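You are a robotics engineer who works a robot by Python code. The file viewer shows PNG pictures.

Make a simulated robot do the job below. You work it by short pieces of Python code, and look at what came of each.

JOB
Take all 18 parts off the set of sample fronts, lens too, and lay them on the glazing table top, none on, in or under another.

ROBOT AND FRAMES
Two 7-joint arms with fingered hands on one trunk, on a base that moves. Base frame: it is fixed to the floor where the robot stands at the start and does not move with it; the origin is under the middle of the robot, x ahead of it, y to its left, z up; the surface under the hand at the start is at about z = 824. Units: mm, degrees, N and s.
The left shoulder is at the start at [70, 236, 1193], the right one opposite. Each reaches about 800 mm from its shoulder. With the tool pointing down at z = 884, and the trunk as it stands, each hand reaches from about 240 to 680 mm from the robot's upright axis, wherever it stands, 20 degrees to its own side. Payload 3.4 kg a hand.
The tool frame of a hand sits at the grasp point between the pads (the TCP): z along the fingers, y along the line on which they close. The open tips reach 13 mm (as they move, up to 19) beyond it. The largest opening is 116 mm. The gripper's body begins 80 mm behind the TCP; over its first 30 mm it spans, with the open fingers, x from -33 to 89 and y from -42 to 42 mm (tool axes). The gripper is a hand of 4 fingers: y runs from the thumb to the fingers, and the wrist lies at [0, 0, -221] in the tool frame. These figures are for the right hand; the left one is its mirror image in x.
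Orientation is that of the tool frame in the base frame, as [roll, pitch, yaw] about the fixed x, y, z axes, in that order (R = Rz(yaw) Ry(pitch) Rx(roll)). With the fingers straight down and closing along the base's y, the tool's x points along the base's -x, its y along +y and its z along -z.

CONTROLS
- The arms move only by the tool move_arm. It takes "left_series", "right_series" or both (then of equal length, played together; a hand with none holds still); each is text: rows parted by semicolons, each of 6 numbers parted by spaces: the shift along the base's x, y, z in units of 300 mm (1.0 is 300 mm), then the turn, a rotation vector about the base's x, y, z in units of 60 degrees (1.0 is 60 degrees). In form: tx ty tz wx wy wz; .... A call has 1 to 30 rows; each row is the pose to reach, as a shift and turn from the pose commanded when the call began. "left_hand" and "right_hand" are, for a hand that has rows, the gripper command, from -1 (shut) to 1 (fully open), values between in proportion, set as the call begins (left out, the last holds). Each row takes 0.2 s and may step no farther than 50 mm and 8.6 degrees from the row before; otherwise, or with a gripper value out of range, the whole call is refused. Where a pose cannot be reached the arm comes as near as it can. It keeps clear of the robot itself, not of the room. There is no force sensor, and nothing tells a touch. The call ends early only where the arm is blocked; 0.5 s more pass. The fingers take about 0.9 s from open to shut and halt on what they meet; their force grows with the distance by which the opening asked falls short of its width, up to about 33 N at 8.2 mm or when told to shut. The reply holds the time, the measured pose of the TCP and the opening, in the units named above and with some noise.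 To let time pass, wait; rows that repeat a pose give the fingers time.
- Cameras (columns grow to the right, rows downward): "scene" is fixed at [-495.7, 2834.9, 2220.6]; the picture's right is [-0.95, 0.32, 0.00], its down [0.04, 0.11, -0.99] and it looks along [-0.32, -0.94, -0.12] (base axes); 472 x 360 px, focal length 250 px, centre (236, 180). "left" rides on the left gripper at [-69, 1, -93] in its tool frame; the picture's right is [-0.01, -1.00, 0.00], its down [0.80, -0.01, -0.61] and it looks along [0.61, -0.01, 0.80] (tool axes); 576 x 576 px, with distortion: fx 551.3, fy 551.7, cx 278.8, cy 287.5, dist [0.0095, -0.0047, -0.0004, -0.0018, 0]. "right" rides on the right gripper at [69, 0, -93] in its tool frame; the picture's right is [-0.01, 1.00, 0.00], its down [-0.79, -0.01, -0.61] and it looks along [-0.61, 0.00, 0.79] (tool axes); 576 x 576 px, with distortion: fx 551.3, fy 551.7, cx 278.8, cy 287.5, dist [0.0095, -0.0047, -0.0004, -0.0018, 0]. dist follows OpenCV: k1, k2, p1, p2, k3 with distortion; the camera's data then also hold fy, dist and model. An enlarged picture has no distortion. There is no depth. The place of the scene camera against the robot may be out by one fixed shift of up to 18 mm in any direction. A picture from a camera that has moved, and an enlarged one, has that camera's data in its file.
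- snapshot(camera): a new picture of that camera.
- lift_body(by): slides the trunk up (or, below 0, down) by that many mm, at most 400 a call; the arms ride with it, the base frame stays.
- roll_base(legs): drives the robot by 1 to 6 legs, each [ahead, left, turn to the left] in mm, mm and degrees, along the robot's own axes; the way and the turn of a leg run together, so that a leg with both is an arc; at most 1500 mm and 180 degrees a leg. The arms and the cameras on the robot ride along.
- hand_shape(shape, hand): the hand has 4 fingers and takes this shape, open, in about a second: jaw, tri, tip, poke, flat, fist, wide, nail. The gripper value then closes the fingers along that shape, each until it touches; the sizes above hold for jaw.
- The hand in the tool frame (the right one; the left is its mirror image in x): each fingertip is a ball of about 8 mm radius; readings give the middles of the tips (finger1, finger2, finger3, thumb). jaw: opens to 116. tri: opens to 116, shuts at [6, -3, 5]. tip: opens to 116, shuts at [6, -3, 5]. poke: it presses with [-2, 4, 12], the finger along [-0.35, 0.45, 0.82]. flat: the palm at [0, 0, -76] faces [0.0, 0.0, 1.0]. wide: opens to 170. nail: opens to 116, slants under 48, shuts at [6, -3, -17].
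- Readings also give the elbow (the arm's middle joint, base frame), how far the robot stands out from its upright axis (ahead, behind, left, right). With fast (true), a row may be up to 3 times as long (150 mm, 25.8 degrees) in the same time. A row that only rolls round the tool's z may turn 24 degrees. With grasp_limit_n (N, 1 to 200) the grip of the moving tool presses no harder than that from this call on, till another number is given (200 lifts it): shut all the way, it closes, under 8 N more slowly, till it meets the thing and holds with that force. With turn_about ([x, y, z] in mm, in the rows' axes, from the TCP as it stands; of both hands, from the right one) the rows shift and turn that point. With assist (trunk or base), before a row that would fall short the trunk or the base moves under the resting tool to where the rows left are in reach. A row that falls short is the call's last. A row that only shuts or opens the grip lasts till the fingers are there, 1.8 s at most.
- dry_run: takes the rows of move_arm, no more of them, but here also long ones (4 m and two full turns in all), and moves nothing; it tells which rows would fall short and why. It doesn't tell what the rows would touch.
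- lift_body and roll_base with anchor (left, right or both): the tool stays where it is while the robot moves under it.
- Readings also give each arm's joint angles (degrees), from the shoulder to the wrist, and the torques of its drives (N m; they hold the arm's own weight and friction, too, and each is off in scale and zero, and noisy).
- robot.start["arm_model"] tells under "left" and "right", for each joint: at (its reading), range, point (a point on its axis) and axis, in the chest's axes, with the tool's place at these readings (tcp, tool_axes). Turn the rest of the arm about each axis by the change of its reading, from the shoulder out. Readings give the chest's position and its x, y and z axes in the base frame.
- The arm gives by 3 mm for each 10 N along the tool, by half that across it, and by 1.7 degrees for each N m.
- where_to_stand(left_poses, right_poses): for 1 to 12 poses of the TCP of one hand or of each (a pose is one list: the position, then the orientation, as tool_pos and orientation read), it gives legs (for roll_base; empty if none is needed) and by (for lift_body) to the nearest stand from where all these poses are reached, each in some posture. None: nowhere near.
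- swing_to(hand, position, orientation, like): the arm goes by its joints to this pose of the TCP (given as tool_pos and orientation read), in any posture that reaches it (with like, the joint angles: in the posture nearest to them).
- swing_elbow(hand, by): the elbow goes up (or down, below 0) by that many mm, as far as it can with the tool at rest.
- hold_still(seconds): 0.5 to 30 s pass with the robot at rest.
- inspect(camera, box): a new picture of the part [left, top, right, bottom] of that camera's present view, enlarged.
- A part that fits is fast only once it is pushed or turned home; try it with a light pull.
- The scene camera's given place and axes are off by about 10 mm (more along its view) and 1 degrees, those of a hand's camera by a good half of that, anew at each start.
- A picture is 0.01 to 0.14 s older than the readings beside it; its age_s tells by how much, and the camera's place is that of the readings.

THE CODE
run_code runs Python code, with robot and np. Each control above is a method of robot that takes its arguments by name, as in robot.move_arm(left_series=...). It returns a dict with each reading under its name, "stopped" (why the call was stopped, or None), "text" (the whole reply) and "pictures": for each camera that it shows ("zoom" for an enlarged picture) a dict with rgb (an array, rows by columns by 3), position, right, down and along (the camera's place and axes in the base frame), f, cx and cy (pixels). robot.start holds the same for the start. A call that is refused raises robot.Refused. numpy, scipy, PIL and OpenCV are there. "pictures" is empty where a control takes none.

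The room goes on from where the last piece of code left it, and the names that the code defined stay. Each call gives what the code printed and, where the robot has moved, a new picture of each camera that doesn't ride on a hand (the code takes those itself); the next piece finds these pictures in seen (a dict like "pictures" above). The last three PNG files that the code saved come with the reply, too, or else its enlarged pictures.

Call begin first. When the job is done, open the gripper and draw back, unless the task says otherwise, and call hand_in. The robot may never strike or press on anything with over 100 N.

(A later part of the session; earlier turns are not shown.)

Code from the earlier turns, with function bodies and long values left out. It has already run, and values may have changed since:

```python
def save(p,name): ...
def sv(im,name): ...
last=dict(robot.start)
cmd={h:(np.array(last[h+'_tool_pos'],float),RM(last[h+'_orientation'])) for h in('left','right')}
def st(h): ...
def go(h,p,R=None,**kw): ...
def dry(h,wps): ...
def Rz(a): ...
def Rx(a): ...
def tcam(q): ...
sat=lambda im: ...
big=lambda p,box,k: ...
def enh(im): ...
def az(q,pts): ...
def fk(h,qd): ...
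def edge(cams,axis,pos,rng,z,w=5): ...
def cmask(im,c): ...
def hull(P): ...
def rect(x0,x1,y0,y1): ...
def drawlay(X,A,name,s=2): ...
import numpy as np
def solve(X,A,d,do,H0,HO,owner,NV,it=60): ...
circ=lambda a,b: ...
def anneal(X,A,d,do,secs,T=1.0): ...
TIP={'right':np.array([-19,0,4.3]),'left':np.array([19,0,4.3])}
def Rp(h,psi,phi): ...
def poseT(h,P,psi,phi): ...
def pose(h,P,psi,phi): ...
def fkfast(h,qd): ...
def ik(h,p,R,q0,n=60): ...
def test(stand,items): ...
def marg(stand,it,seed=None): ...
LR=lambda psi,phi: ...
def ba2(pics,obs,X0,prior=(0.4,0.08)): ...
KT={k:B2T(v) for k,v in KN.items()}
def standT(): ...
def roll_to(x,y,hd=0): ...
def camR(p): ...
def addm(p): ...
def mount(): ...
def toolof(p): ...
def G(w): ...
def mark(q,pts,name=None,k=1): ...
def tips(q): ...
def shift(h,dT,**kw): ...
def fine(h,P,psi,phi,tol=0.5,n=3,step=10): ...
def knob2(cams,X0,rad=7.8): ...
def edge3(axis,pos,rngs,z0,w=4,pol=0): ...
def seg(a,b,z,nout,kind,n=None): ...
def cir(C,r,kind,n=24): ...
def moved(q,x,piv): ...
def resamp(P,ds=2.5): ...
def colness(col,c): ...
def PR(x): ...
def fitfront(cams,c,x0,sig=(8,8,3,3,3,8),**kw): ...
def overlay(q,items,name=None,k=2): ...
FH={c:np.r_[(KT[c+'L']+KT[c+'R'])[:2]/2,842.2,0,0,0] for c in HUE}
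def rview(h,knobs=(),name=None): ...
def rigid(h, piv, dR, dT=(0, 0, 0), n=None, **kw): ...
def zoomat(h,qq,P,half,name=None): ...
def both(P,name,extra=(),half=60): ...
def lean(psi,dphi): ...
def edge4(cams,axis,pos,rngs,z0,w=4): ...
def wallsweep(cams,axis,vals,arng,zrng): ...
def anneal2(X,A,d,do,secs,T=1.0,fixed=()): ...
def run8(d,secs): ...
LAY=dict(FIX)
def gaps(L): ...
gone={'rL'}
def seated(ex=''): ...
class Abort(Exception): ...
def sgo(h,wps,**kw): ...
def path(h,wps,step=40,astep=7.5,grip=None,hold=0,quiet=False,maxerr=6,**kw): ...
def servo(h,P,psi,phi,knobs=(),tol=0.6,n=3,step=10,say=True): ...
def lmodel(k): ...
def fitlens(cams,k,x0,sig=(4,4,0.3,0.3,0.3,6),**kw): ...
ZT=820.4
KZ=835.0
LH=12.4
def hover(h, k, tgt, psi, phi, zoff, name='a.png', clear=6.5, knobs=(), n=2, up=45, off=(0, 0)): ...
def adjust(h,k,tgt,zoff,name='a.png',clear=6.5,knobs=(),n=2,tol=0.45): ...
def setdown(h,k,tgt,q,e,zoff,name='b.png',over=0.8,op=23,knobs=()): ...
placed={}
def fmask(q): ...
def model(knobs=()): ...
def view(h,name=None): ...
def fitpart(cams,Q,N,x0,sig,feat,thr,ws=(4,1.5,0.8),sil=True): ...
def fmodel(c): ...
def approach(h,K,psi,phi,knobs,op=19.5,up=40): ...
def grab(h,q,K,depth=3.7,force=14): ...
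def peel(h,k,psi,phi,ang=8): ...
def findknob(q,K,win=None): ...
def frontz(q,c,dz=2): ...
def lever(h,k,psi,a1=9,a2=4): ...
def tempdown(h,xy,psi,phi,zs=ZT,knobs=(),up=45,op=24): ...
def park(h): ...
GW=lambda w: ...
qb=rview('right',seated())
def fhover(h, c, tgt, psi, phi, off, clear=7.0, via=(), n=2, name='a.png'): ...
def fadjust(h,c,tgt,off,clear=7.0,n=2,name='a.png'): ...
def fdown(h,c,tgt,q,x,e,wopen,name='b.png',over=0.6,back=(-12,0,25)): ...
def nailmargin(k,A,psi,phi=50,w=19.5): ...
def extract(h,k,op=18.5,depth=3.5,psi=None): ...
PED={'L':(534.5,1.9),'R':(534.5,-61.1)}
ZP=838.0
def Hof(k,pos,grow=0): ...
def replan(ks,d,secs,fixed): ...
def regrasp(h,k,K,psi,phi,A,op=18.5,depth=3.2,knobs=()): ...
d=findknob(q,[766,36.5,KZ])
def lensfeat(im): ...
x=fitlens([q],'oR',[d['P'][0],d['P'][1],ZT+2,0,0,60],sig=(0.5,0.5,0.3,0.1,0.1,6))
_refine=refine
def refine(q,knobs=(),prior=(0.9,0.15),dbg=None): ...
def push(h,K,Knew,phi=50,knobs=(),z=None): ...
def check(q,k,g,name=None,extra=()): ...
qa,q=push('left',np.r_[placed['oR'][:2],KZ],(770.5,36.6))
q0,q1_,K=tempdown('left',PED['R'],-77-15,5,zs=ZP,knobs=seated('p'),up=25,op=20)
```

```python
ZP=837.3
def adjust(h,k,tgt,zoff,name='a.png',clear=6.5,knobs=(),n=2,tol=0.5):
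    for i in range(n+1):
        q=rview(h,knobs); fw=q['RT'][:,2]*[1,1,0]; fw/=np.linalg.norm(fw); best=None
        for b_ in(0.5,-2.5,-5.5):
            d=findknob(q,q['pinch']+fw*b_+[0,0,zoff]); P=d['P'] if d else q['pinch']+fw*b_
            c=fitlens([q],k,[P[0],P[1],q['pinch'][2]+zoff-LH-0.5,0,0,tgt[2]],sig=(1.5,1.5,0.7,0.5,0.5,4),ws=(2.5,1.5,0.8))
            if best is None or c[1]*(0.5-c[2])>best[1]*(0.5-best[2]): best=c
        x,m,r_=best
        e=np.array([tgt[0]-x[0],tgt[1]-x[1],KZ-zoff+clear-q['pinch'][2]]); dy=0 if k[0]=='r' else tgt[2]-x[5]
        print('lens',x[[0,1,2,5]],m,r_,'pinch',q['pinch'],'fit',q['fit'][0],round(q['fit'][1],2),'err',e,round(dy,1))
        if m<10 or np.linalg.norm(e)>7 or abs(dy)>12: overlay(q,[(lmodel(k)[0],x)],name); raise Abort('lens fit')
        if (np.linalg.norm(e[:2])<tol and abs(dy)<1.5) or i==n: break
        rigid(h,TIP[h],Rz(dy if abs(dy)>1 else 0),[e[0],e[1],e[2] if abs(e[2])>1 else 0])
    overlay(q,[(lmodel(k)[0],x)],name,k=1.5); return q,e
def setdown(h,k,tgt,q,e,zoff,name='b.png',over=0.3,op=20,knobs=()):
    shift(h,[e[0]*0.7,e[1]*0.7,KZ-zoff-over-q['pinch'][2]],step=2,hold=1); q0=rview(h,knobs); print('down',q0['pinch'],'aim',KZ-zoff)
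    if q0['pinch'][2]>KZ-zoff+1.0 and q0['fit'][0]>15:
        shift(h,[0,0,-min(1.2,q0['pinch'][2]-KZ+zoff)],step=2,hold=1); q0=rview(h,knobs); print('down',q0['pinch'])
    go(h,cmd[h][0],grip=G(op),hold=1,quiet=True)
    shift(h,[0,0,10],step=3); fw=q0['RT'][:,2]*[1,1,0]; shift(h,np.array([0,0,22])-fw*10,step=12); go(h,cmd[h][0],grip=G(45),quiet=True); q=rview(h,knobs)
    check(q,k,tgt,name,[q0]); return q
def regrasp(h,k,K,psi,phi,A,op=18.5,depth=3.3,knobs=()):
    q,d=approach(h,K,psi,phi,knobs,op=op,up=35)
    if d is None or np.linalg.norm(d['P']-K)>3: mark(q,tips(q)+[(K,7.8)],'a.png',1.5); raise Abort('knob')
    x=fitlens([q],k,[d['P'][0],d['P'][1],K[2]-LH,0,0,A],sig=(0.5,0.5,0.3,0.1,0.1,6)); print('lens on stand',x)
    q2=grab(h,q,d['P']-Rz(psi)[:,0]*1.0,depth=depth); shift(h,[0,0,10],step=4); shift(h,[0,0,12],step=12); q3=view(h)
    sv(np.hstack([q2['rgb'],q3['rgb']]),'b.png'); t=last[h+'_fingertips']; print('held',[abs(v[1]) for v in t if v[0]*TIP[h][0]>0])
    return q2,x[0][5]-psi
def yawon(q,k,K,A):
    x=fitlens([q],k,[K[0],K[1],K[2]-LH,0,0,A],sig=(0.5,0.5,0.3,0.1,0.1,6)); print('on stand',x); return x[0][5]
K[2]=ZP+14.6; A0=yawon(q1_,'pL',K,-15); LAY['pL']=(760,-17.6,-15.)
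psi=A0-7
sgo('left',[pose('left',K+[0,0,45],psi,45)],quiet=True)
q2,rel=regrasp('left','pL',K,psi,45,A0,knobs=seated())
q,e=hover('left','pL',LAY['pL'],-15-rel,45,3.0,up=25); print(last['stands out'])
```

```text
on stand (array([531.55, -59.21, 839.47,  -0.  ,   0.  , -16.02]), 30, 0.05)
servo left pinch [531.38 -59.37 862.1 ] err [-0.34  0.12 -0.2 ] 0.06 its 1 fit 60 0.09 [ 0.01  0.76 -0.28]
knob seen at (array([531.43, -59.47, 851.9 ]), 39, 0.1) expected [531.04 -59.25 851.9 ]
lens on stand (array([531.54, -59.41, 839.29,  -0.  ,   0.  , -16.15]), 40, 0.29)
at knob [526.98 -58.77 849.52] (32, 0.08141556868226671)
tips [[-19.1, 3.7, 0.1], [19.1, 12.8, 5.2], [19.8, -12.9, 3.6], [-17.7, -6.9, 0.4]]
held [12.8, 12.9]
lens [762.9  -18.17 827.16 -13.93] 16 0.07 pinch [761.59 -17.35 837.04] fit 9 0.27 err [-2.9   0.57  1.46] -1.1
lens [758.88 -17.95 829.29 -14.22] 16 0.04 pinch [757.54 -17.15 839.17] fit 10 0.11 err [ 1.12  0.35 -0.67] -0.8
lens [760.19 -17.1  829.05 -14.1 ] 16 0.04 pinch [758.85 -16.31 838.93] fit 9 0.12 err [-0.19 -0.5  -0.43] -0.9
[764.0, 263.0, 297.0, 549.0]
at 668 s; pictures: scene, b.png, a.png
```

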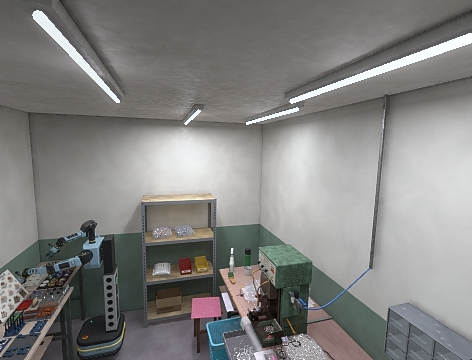

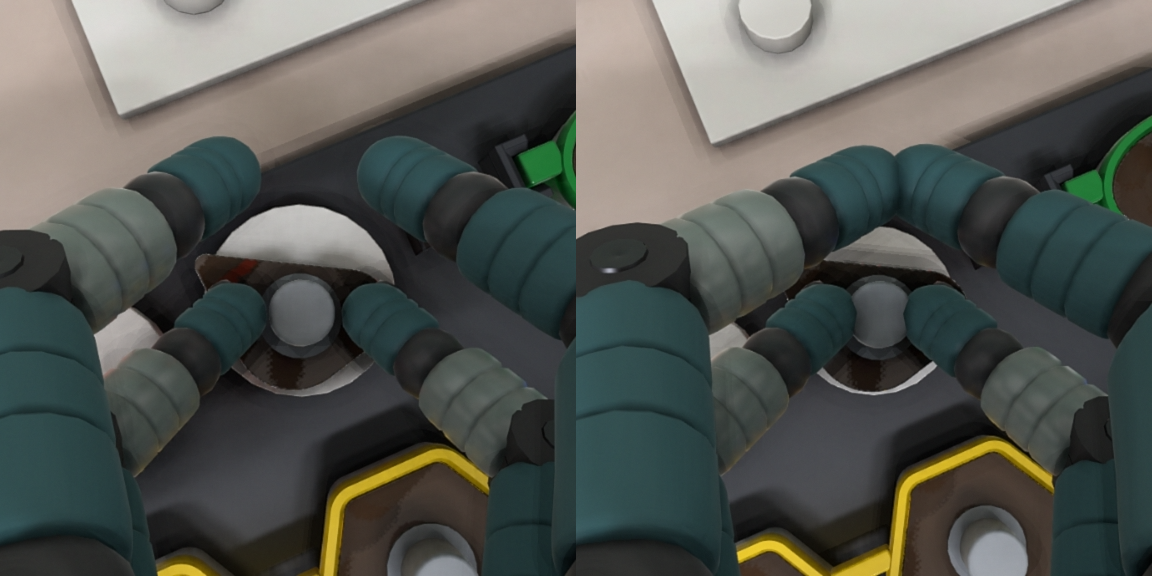

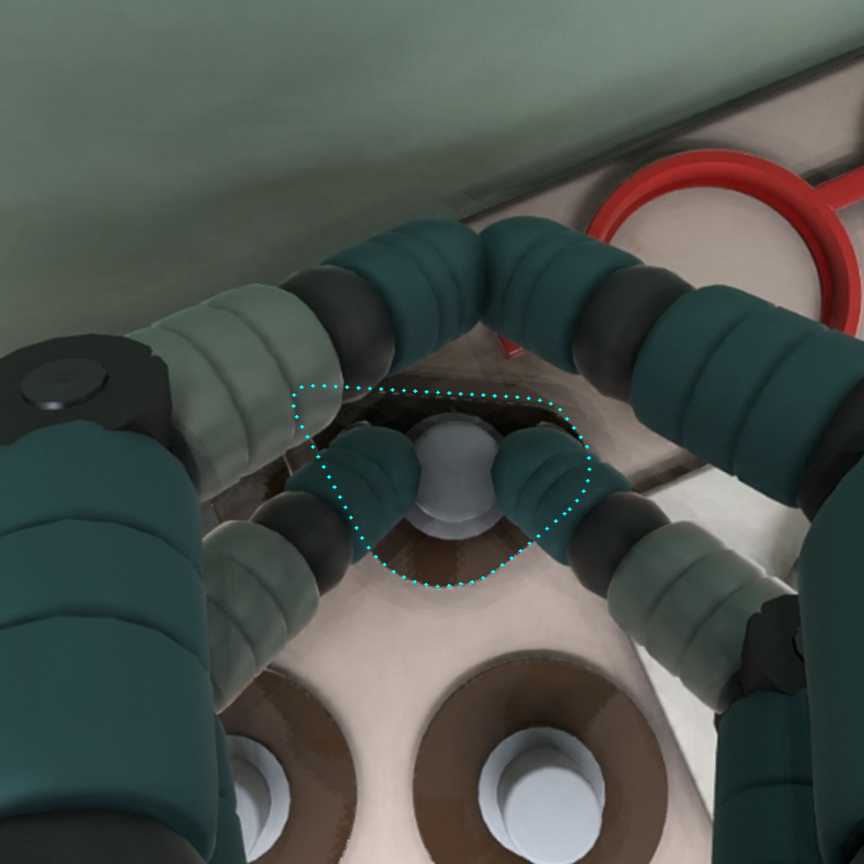

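```python
q=setdown('left','pL',LAY['pL'],q,e,2.7,name='c.png')
sgo('left',[pose('left',[620,-10,920],20,30),pose('left',KT['yR']+[20,0,60],90,5)],quiet=True); st('left')
extract('left','yR')
q0,q1_,K=tempdown('left',PED['R'],90-30,5,zs=ZP,knobs=seated('y'),up=20,op=21)
sv(np.hstack([q0['rgb'],q1_['rgb']]),'b.png')
```

```text
down [759.09 -15.58 831.32] aim 832.3
pL at [760.03 -17.2  -14.99] (52, 0.1) (38, 0.11080954991179606)
left [479.7, -66.3, 920.0] [179.7, 5.1, -92.8] w 45.0 q [81.9, 10.6, -82.2, 86.4, -99.7, 100.6, 74.5] t 682.6
servo left pinch [460.27 -63.38 864.37] err [ 0.3  -0.69 -0.49] 0.25 its 2 fit 16 0.17 [-0.36  0.4  -0.65]
knob seen at (array([460.74, -64.26, 853.88]), 35, 0.1) expected [460.56 -64.07 853.88]
at knob [461.16 -64.34 851.29] (0, 0)
tips [[-19.3, 10.8, 4.3], [19.0, 13.6, 6.0], [18.6, -14.3, 6.2], [-18.3, -11.3, 5.6]]
levered [460.06 -64.82 856.98] [[-19.3, 10.8, 4.3], [19.2, 12.8, 4.8], [19.1, -13.3, 4.7], [-18.7, -10.9, 4.0]]
pinch [461.35 -63.8  859.  ] (9, 0.198706721553893) front (array([460.11, -28.76, 843.33,  -0.27,   0.05,   0.04]), 37, 0.08)
down [534.55 -61.21 850.6 ] aim 849.1999999999999 (14, 0.0695413001328188)
knob at {'P': array([533.02, -61.38, 851.9 ]), 'r': 35, 'sd': 0.11}
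at 708 s; pictures: scene, c.png, a.png, b.png
```

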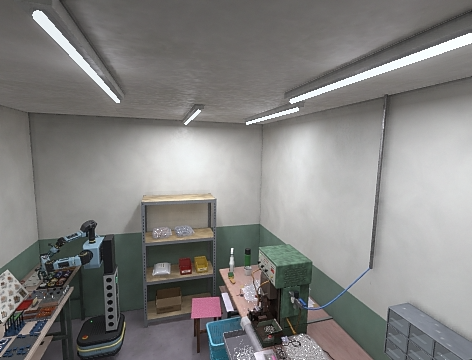

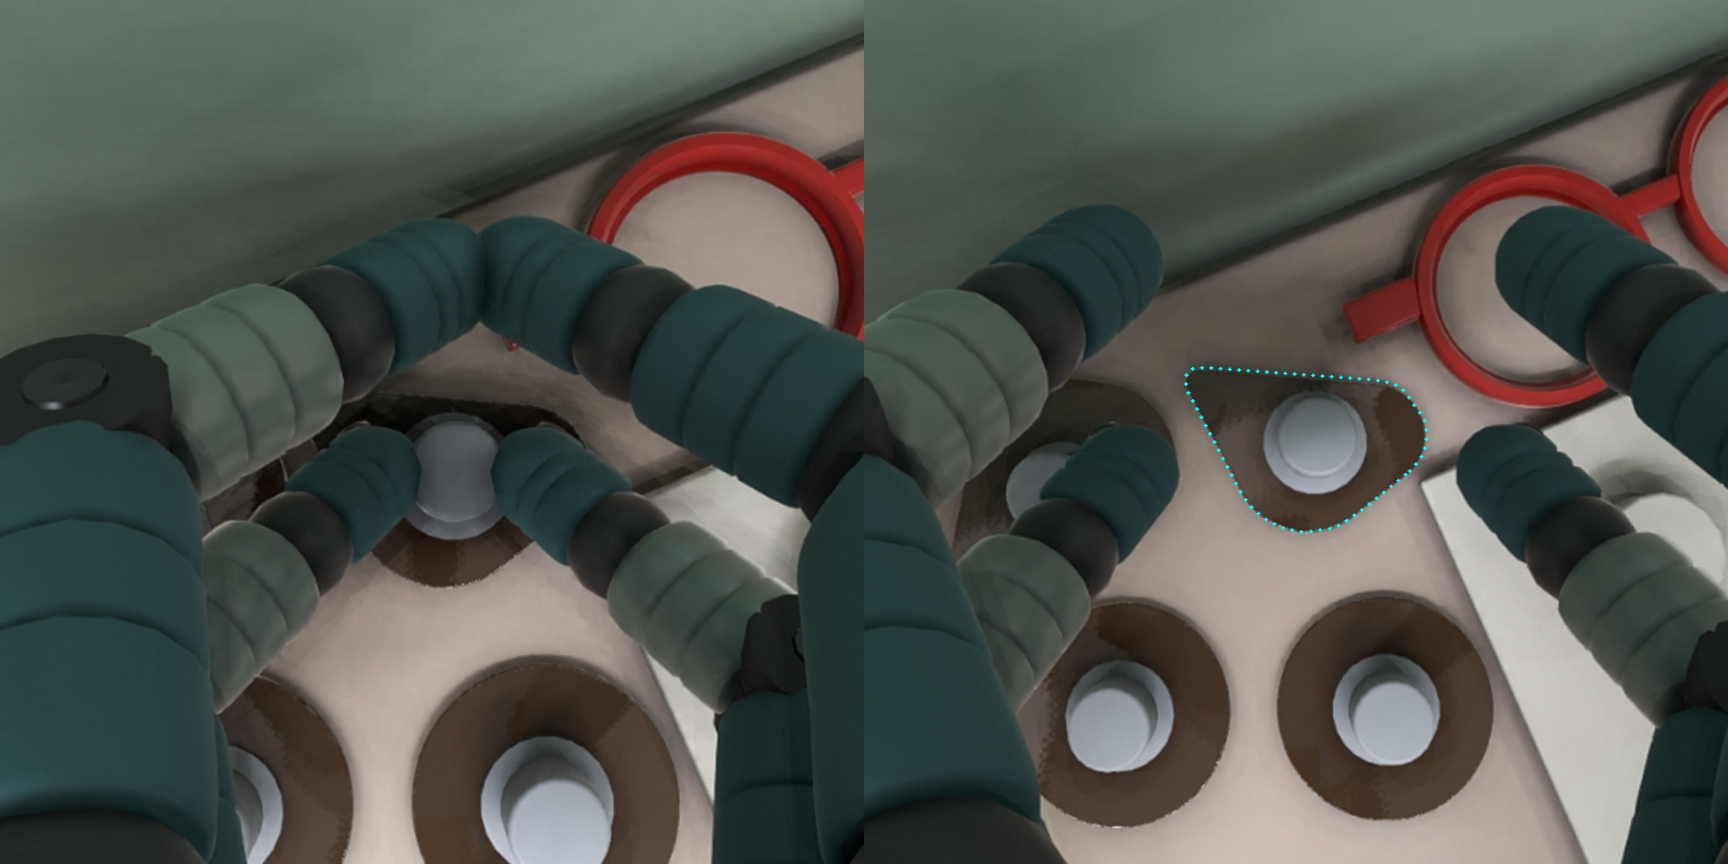

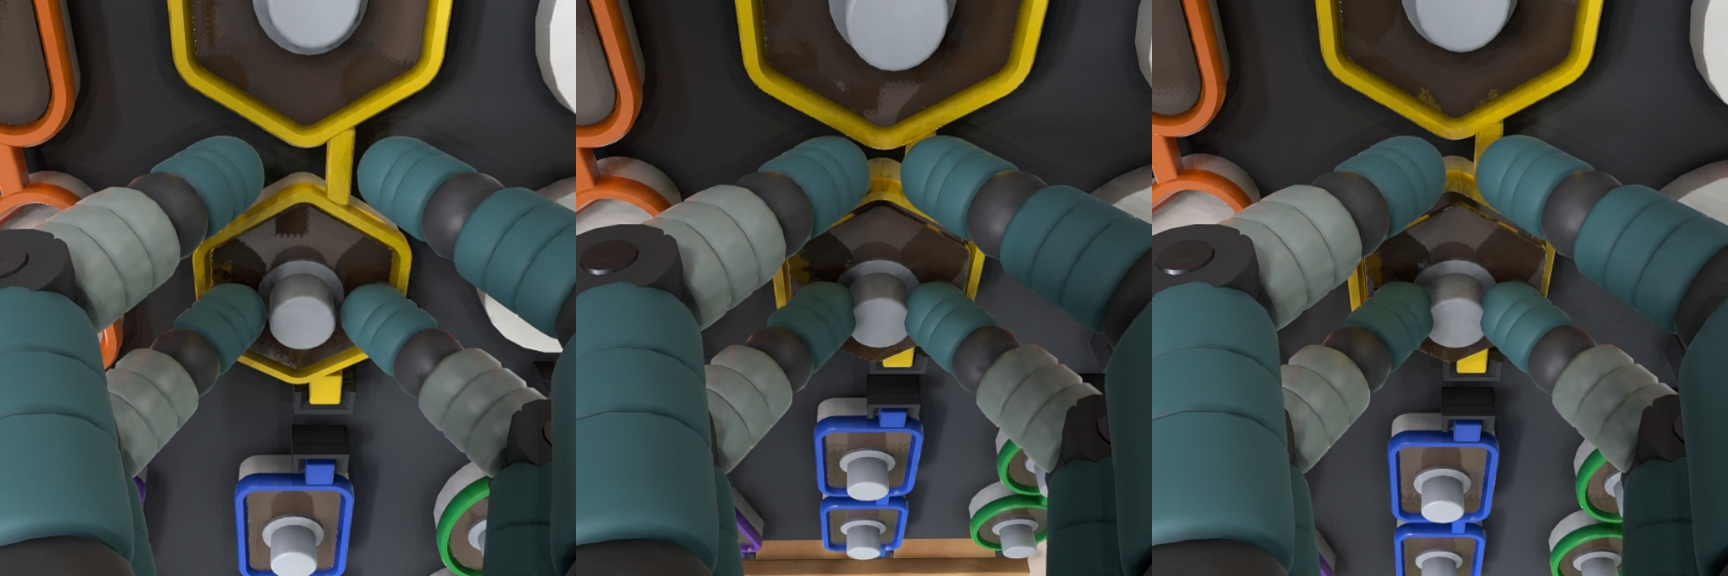

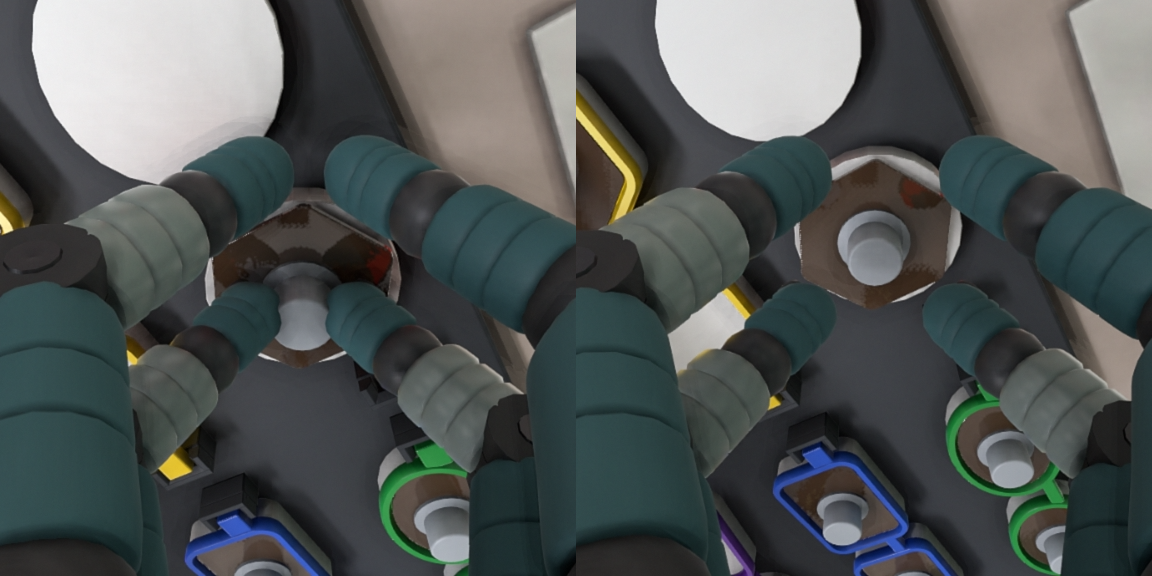

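```python
def lay(h,k,K,q,Anom,rel,phi=38,name='c.png'):
    A0=yawon(q,k,K,Anom); psi=A0+rel
    sgo(h,[pose(h,K+[0,0,45],psi,phi)],quiet=True)
    q2,r_=regrasp(h,k,K,psi,phi,A0,knobs=seated()); zoff=float(np.clip(K[2]-q2['pinch'][2],2.4,3.2))
    q,e=hover(h,k,LAY[k],LAY[k][2]-r_,phi,zoff,up=25)
    if np.linalg.norm(e[:2])>1.6: raise Abort('not over spot')
    return setdown(h,k,LAY[k],q,e,zoff,name=name)
q=lay('left','yR',K,q1_,-30,25)
sgo('left',[pose('left',[560,-60,920],20,20),pose('left',KT['pR']+[20,0,60],77,5)],quiet=True); st('left')
extract('left','pR',op=15.5,psi=77)
q0,q1_,K=tempdown('left',PED['R'],77,5,zs=ZP,knobs=seated('p'),up=20,op=20)
sv(np.hstack([q0['rgb'],q1_['rgb']]),'b.png')
```

```text
on stand (array([533.47, -61.11, 839.38,   0.01,   0.  , -28.28]), 26, 0.07)
servo left pinch [532.77 -61.29 861.74] err [ 0.25 -0.08  0.16] 0.23 its 1 fit 37 0.08 [0.5  0.58 0.02]
knob seen at (array([532.66, -61.69, 851.9 ]), 34, 0.3) expected [533.02 -61.38 851.9 ]
lens on stand (array([532.9 , -61.48, 839.51,   0.  ,   0.  , -30.02]), 44, 0.11)
at knob [531.58 -61.05 850.92] (47, 0.11128680102347616)
tips [[-19.0, 4.4, 1.5], [19.1, 13.1, 4.3], [18.3, -12.8, 4.5], [-19.8, -6.2, 1.1]]
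held [13.1, 12.8]
lens [669.42  35.97 827.03 -29.25] 17 0.03 pinch [668.93  35.86 837.57] fit 14 0.31 err [-0.72 -0.47  1.53] -0.7
lens [669.12  36.31 828.67 -29.21] 18 0.03 pinch [668.63  36.16 839.21] fit 13 0.36 err [-0.42 -0.81 -0.11] -0.8
lens [669.05  34.83 828.77 -29.26] 18 0.03 pinch [668.56  34.71 839.32] fit 14 0.31 err [-0.35  0.67 -0.22] -0.7
down [668.91  35.47 832.5 ] aim 832.6
yR at [669.89  35.39 -29.81] (74, 0.2) (31, 0.3447463958402042)
left [402.2, -233.1, 918.5] [180.0, 5.2, -105.3] w 44.6 q [85.1, -23.1, -87.3, 60.2, -98.1, 96.5, 70.4] t 734.9
servo left pinch [ 387.15 -234.38  863.78] err [-0.51 -0.12 -0.02] 0.25 its 2 fit 38 0.17 [-0.12 -0.74  0.22]
knob seen at (array([ 386.46, -234.55,  853.76]), 33, 0.1) expected [ 386.64 -234.5   853.76]
at knob [ 387.29 -234.58  852.15] (30, 0.11032593869060024)
tips [[-18.4, 3.3, -0.4], [18.9, 13.3, 4.3], [19.0, -12.4, 3.6], [-19.2, -6.6, 1.5]]
levered [ 387.77 -232.82  855.04] [[-18.5, 3.1, 0.1], [18.9, 13.3, 4.3], [19.0, -12.4, 3.6], [-18.5, -8.5, 1.9]]
pinch [ 387.84 -233.04  860.35] (27, 0.09710544173999927) front (array([ 386.87, -199.35,  852.26,   -2.6 ,   -0.1 ,   -1.25]), 41, 0.11)
Traceback (most recent call last):
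  File "code91", line 11, in <module>
    extract('left','pR',op=15.5,psi=77)
    ~~~~~~~^^^^^^^^^^^^^^^^^^^^^^^^^^^^
  File "code83", line 13, in extract
    if x[0][2]>845.2 or x[1]<12: raise Abort('front may have risen')
                                 ^^^^^^^^^^^^^^^^^^^^^^^^^^^^^^^^^^^
Abort: front may have risen
at 755 s; pictures: scene, b.png, c.png, a.png
```

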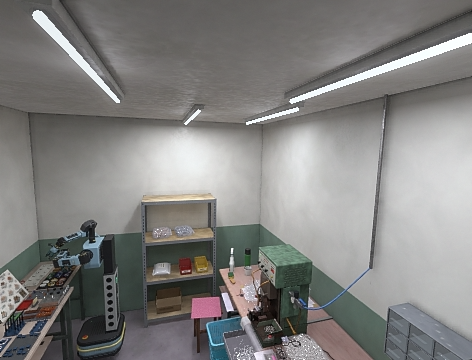

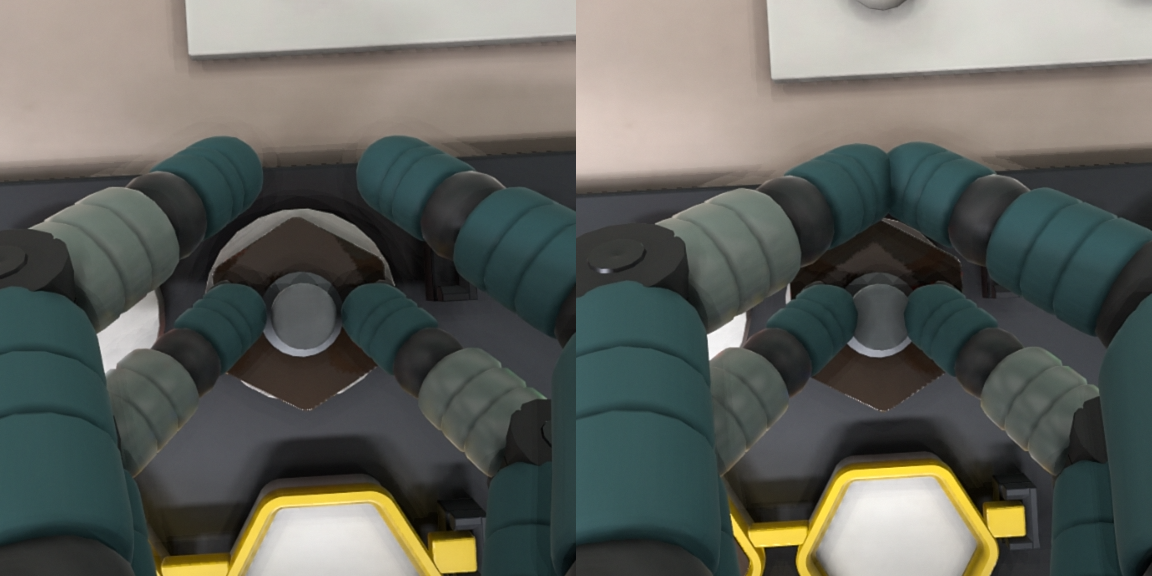

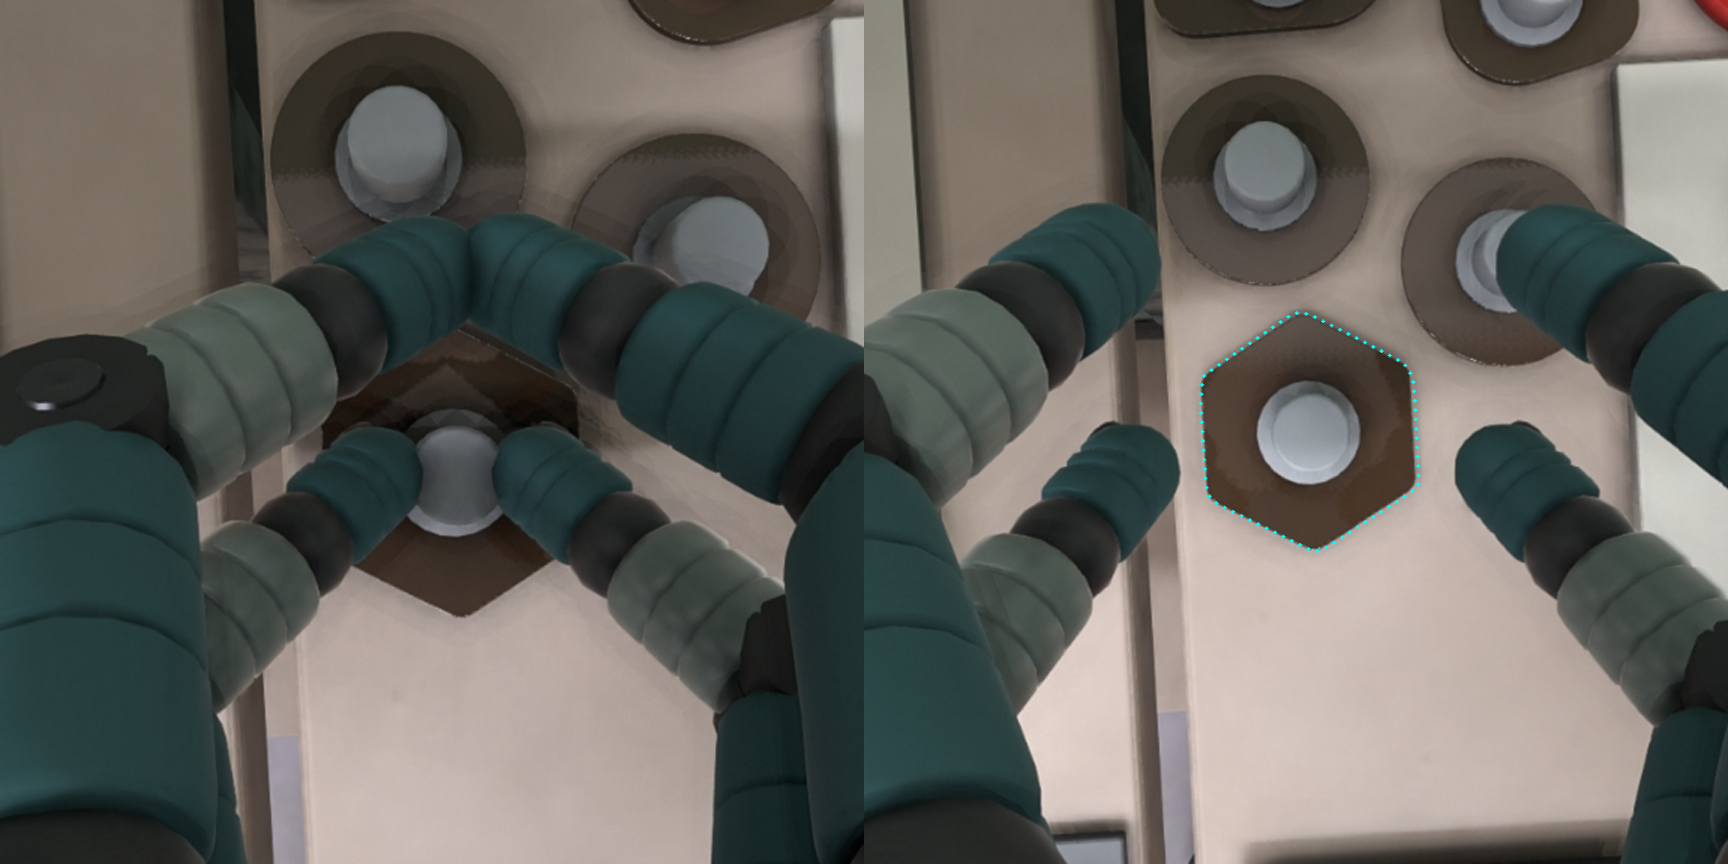

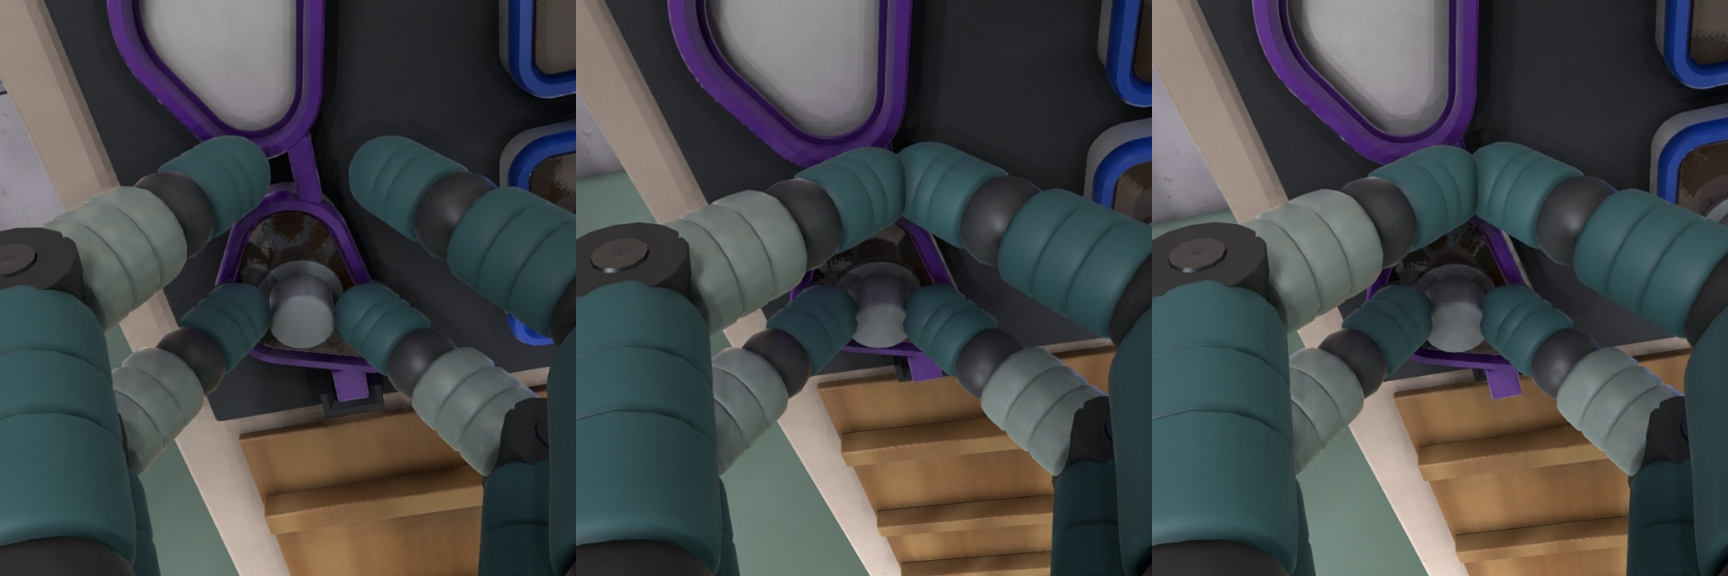

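```python
h='left'
rigid(h,TIP[h],Rz(1.2)@Rx(2.5),[0.2,-1.8,-4],n=3,hold=1); q=rview(h,seated('p')); x=frontz(q,'p'); print(q['pinch'],x)
e=FH['p'][:2]-x[0][:2]
if np.linalg.norm(e)>2.5 or abs(x[0][5])>2: save(q,'a.png'); raise Abort('off')
shift(h,[e[0]*.5,e[1]*.5,842.2-x[0][2]],step=1.5,hold=1); q0=rview(h,seated('p')); x=frontz(q0,'p'); print(q0['pinch'],x)
if x[0][2]>844.3: save(q0,'a.png'); raise Abort('not seated')
qa,qb,x=lever(h,'pR',77,a1=11,a2=5); sv(np.hstack([q0['rgb'],qa['rgb'],qb['rgb']]),'a.png'); st(h)
```

```text
[ 387.17 -236.6   855.29] (array([ 386.15, -203.17,  847.3 ,   -0.99,   -0.06,   -1.21]), 42, 0.11)
[ 387.19 -236.79  852.93] (array([ 386.04, -203.74,  845.22,   -1.3 ,   -0.12,   -1.06]), 42, 0.11)
Traceback (most recent call last):
  File "code92", line 7, in <module>
    if x[0][2]>844.3: save(q0,'a.png'); raise Abort('not seated')
                                        ^^^^^^^^^^^^^^^^^^^^^^^^^
Abort: not seated
at 764 s; pictures: scene, a.png
```

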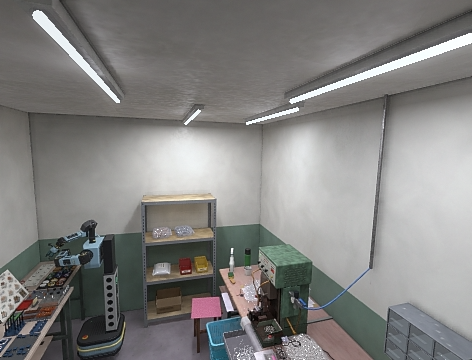

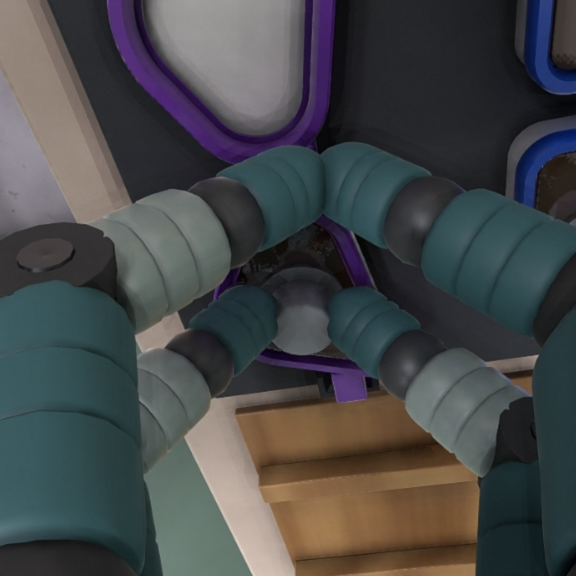

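```python
shift(h,[0,0,4],step=2); rigid(h,TIP[h],Rz(0.8),[0.5,1.6,0],hold=1)
for i in range(3):
    q=rview(h,seated('p')); x=frontz(q,'p'); e=FH['p'][:2]-x[0][:2]; print(q['pinch'],x)
    if np.linalg.norm(e)<0.8: break
    shift(h,[e[0]*.7,e[1]*.7,0],hold=1)
shift(h,[0,0,842.0-x[0][2]],step=1.5,hold=1); q0=rview(h,seated('p')); x=frontz(q0,'p'); print(q0['pinch'],x)
if x[0][2]>844.3: save(q0,'a.png'); raise Abort('not seated')
qa,qb,x=lever(h,'pR',77,a1=11,a2=5); sv(np.hstack([q0['rgb'],qa['rgb'],qb['rgb']]),'a.png'); st(h)
```

```text
[ 388.46 -233.35  854.04] (array([ 387.01, -201.04,  845.03,   -1.29,   -0.07,   -0.25]), 42, 0.07)
[ 387.17 -234.4   850.27] (array([ 386.19, -201.82,  842.2 ,   -0.03,   -0.06,   -0.96]), 42, 0.09)
levered [ 386.72 -230.92  857.95] [[-19.0, 3.5, -1.1], [18.9, 13.3, 4.3], [19.0, -13.0, 4.1], [-18.5, -8.5, 1.9]]
pinch [ 388.51 -232.71  859.08] (24, 0.0898582349294044) front (array([ 387.26, -201.56,  842.75,   -0.18,   -0.  ,   -0.14]), 33, 0.03)
left [381.2, -231.3, 860.7] [179.0, -9.7, -103.6] w 12.6 q [75.7, -9.7, -89.7, 77.6, -101.1, 80.4, 75.9] t 781.2
at 782 s; pictures: scene, a.png
```

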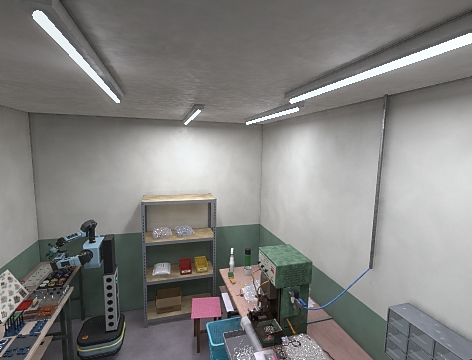

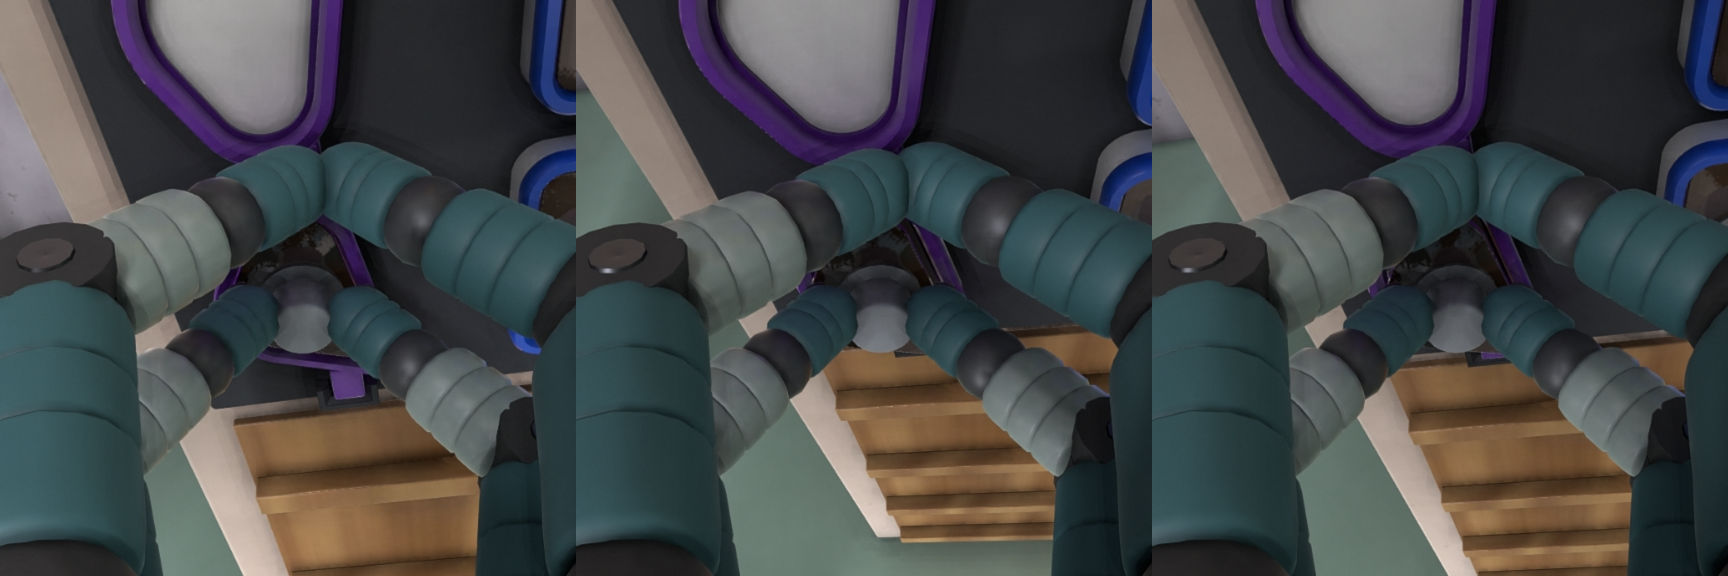

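```python
gone.add('pR'); rigid(h,TIP[h],lean(77,10),[0,0,12],n=4); shift(h,[0,0,20],step=15)
q0,q1_,K=tempdown('left',PED['R'],77,1,zs=ZP,knobs=seated('p'),up=20,op=20)
sv(np.hstack([q0['rgb'],q1_['rgb']]),'d.png')
print(dry('left',[pose('left',[647.9,-11.1,860],40,38),pose('left',[647.9,-11.1,831],40,38)]).split('\n')[0])
q=lay('left','pR',K,q1_,0,10)
```

```text
down [531.62 -63.3  848.91] aim 849.1999999999999 (11, 0.5078829798867911)
knob at {'P': array([534.16, -63.66, 851.9 ]), 'r': 35, 'sd': 0.11}
every row is in reach
on stand (array([534.61, -63.58, 839.44,   0.  ,  -0.  ,   2.4 ]), 21, 0.05)
servo left pinch [534.55 -63.89 861.76] err [-0.4   0.23  0.14] 0.21 its 1 fit 30 0.08 [-0.39  0.93 -0.06]
knob seen at (array([534.39, -63.55, 851.9 ]), 34, 0.2) expected [534.16 -63.66 851.9 ]
lens on stand (array([534.53, -63.65, 839.34,   0.  ,  -0.  ,   1.94]), 36, 0.21)
at knob [533.36 -62.99 850.48] (25, 0.06739272889783818)
tips [[-19.6, 3.0, 1.0], [19.1, 11.8, 4.4], [20.2, -13.3, 3.7], [-17.6, -8.0, 1.9]]
held [11.8, 13.3]
lens [650.12 -11.16 827.38  29.69] 22 0.15 pinch [649.28 -11.12 838.35] fit 44 0.09 err [-2.22  0.06  0.75] 0.3
lens [648.93 -10.45 827.52  29.68] 22 0.16 pinch [648.07 -10.41 838.49] fit 43 0.1 err [-1.03 -0.65  0.61] 0.3
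lens [647.08 -11.5  827.11  29.77] 22 0.15 pinch [646.25 -11.44 838.07] fit 39 0.13 err [0.82 0.4  1.03] 0.2
down [646.6  -10.75 832.71] aim 832.6
pR at [647.34 -10.15  30.13] (70, 0.25) (64, 0.11702227419381936)
at 830 s; pictures: scene, b.png, a.png, c.png
```

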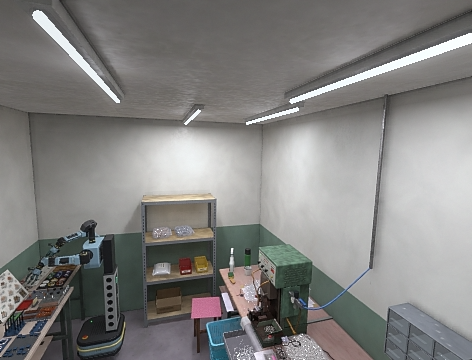

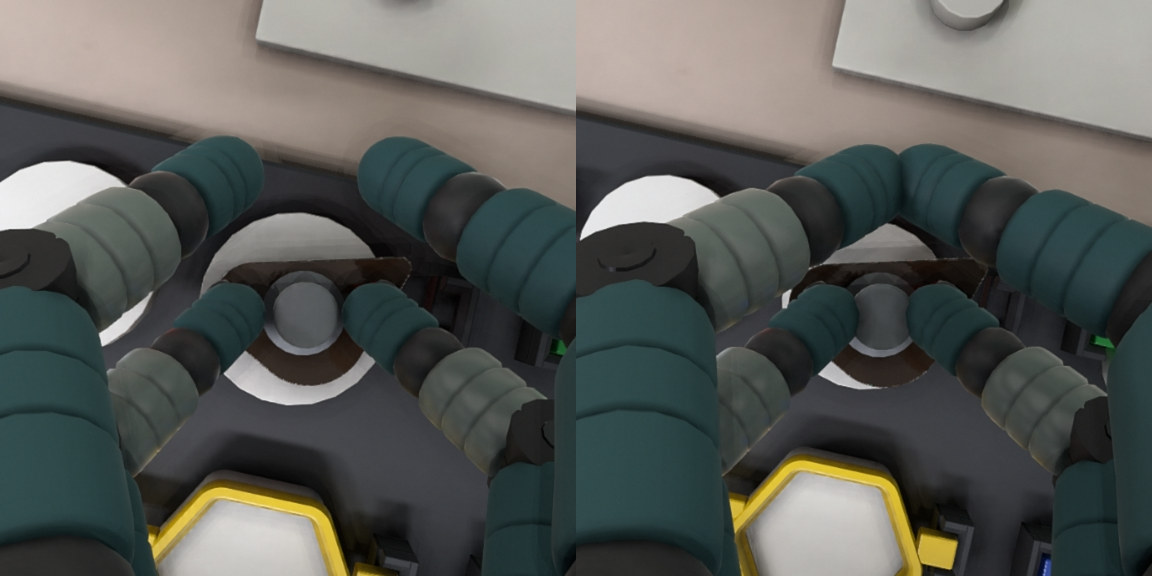

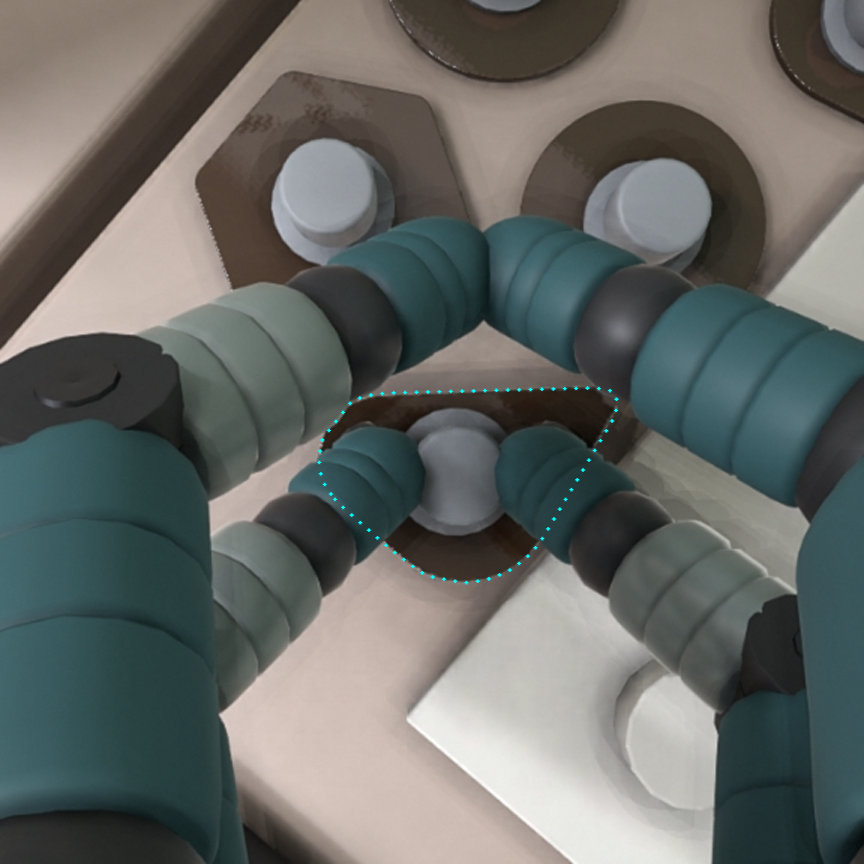

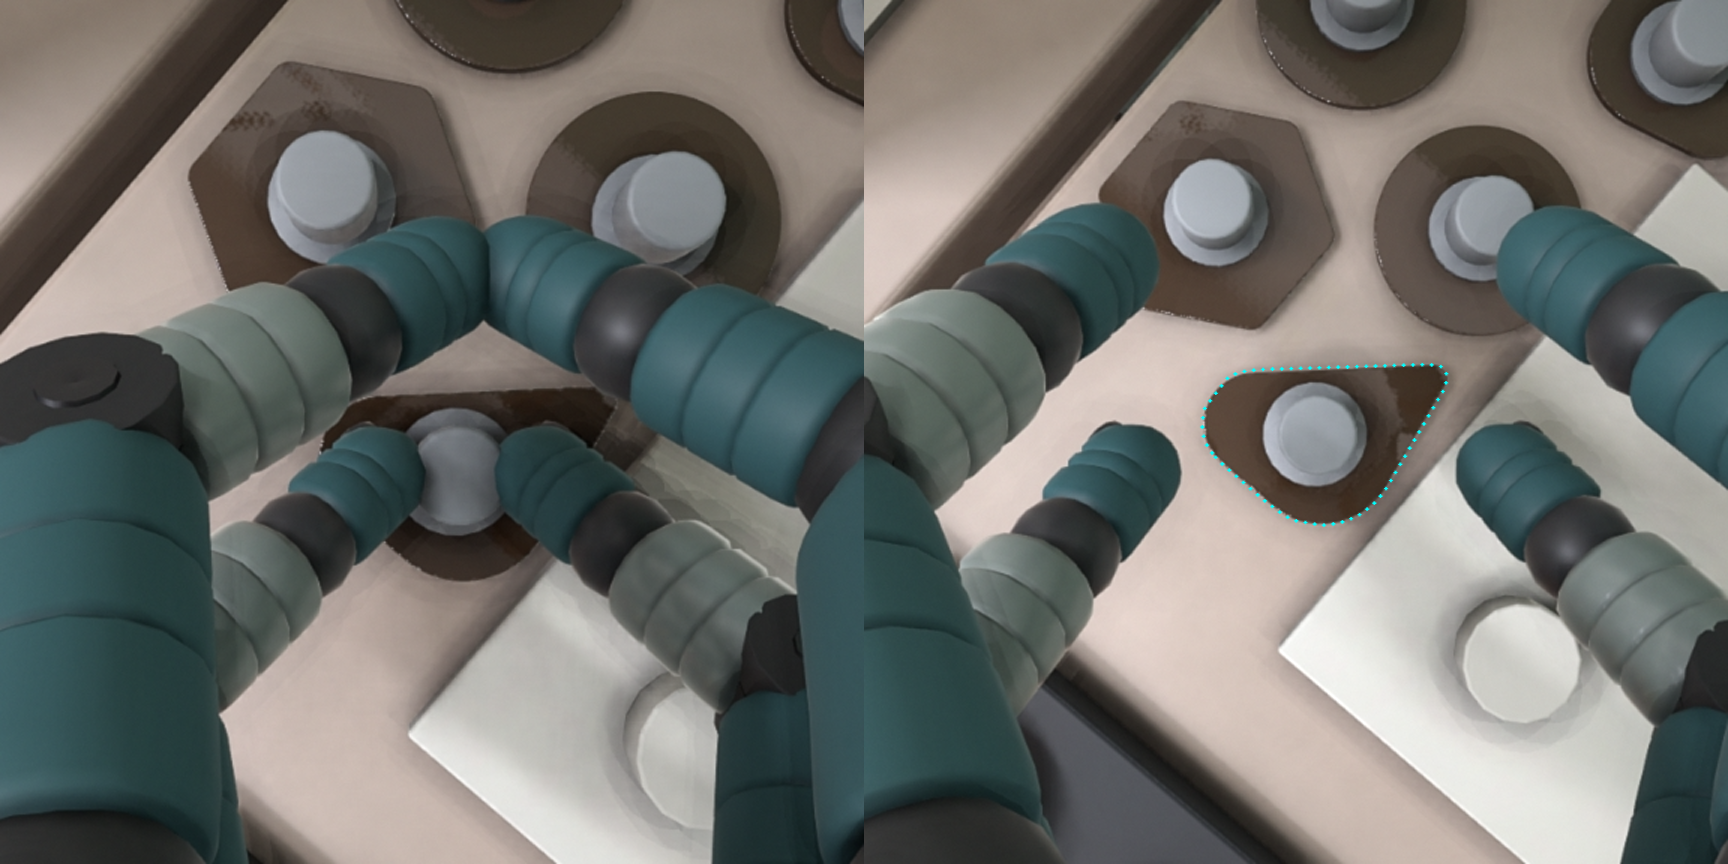

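```python
import inspect as _i
names=[n for n,v in globals().items() if callable(v) and hasattr(v,'__code__')]
q=view('left','a.png'); print(q['pinch'])
```

```text
[640.81 -13.07 864.91]
at 831 s; pictures: scene, a.png
```

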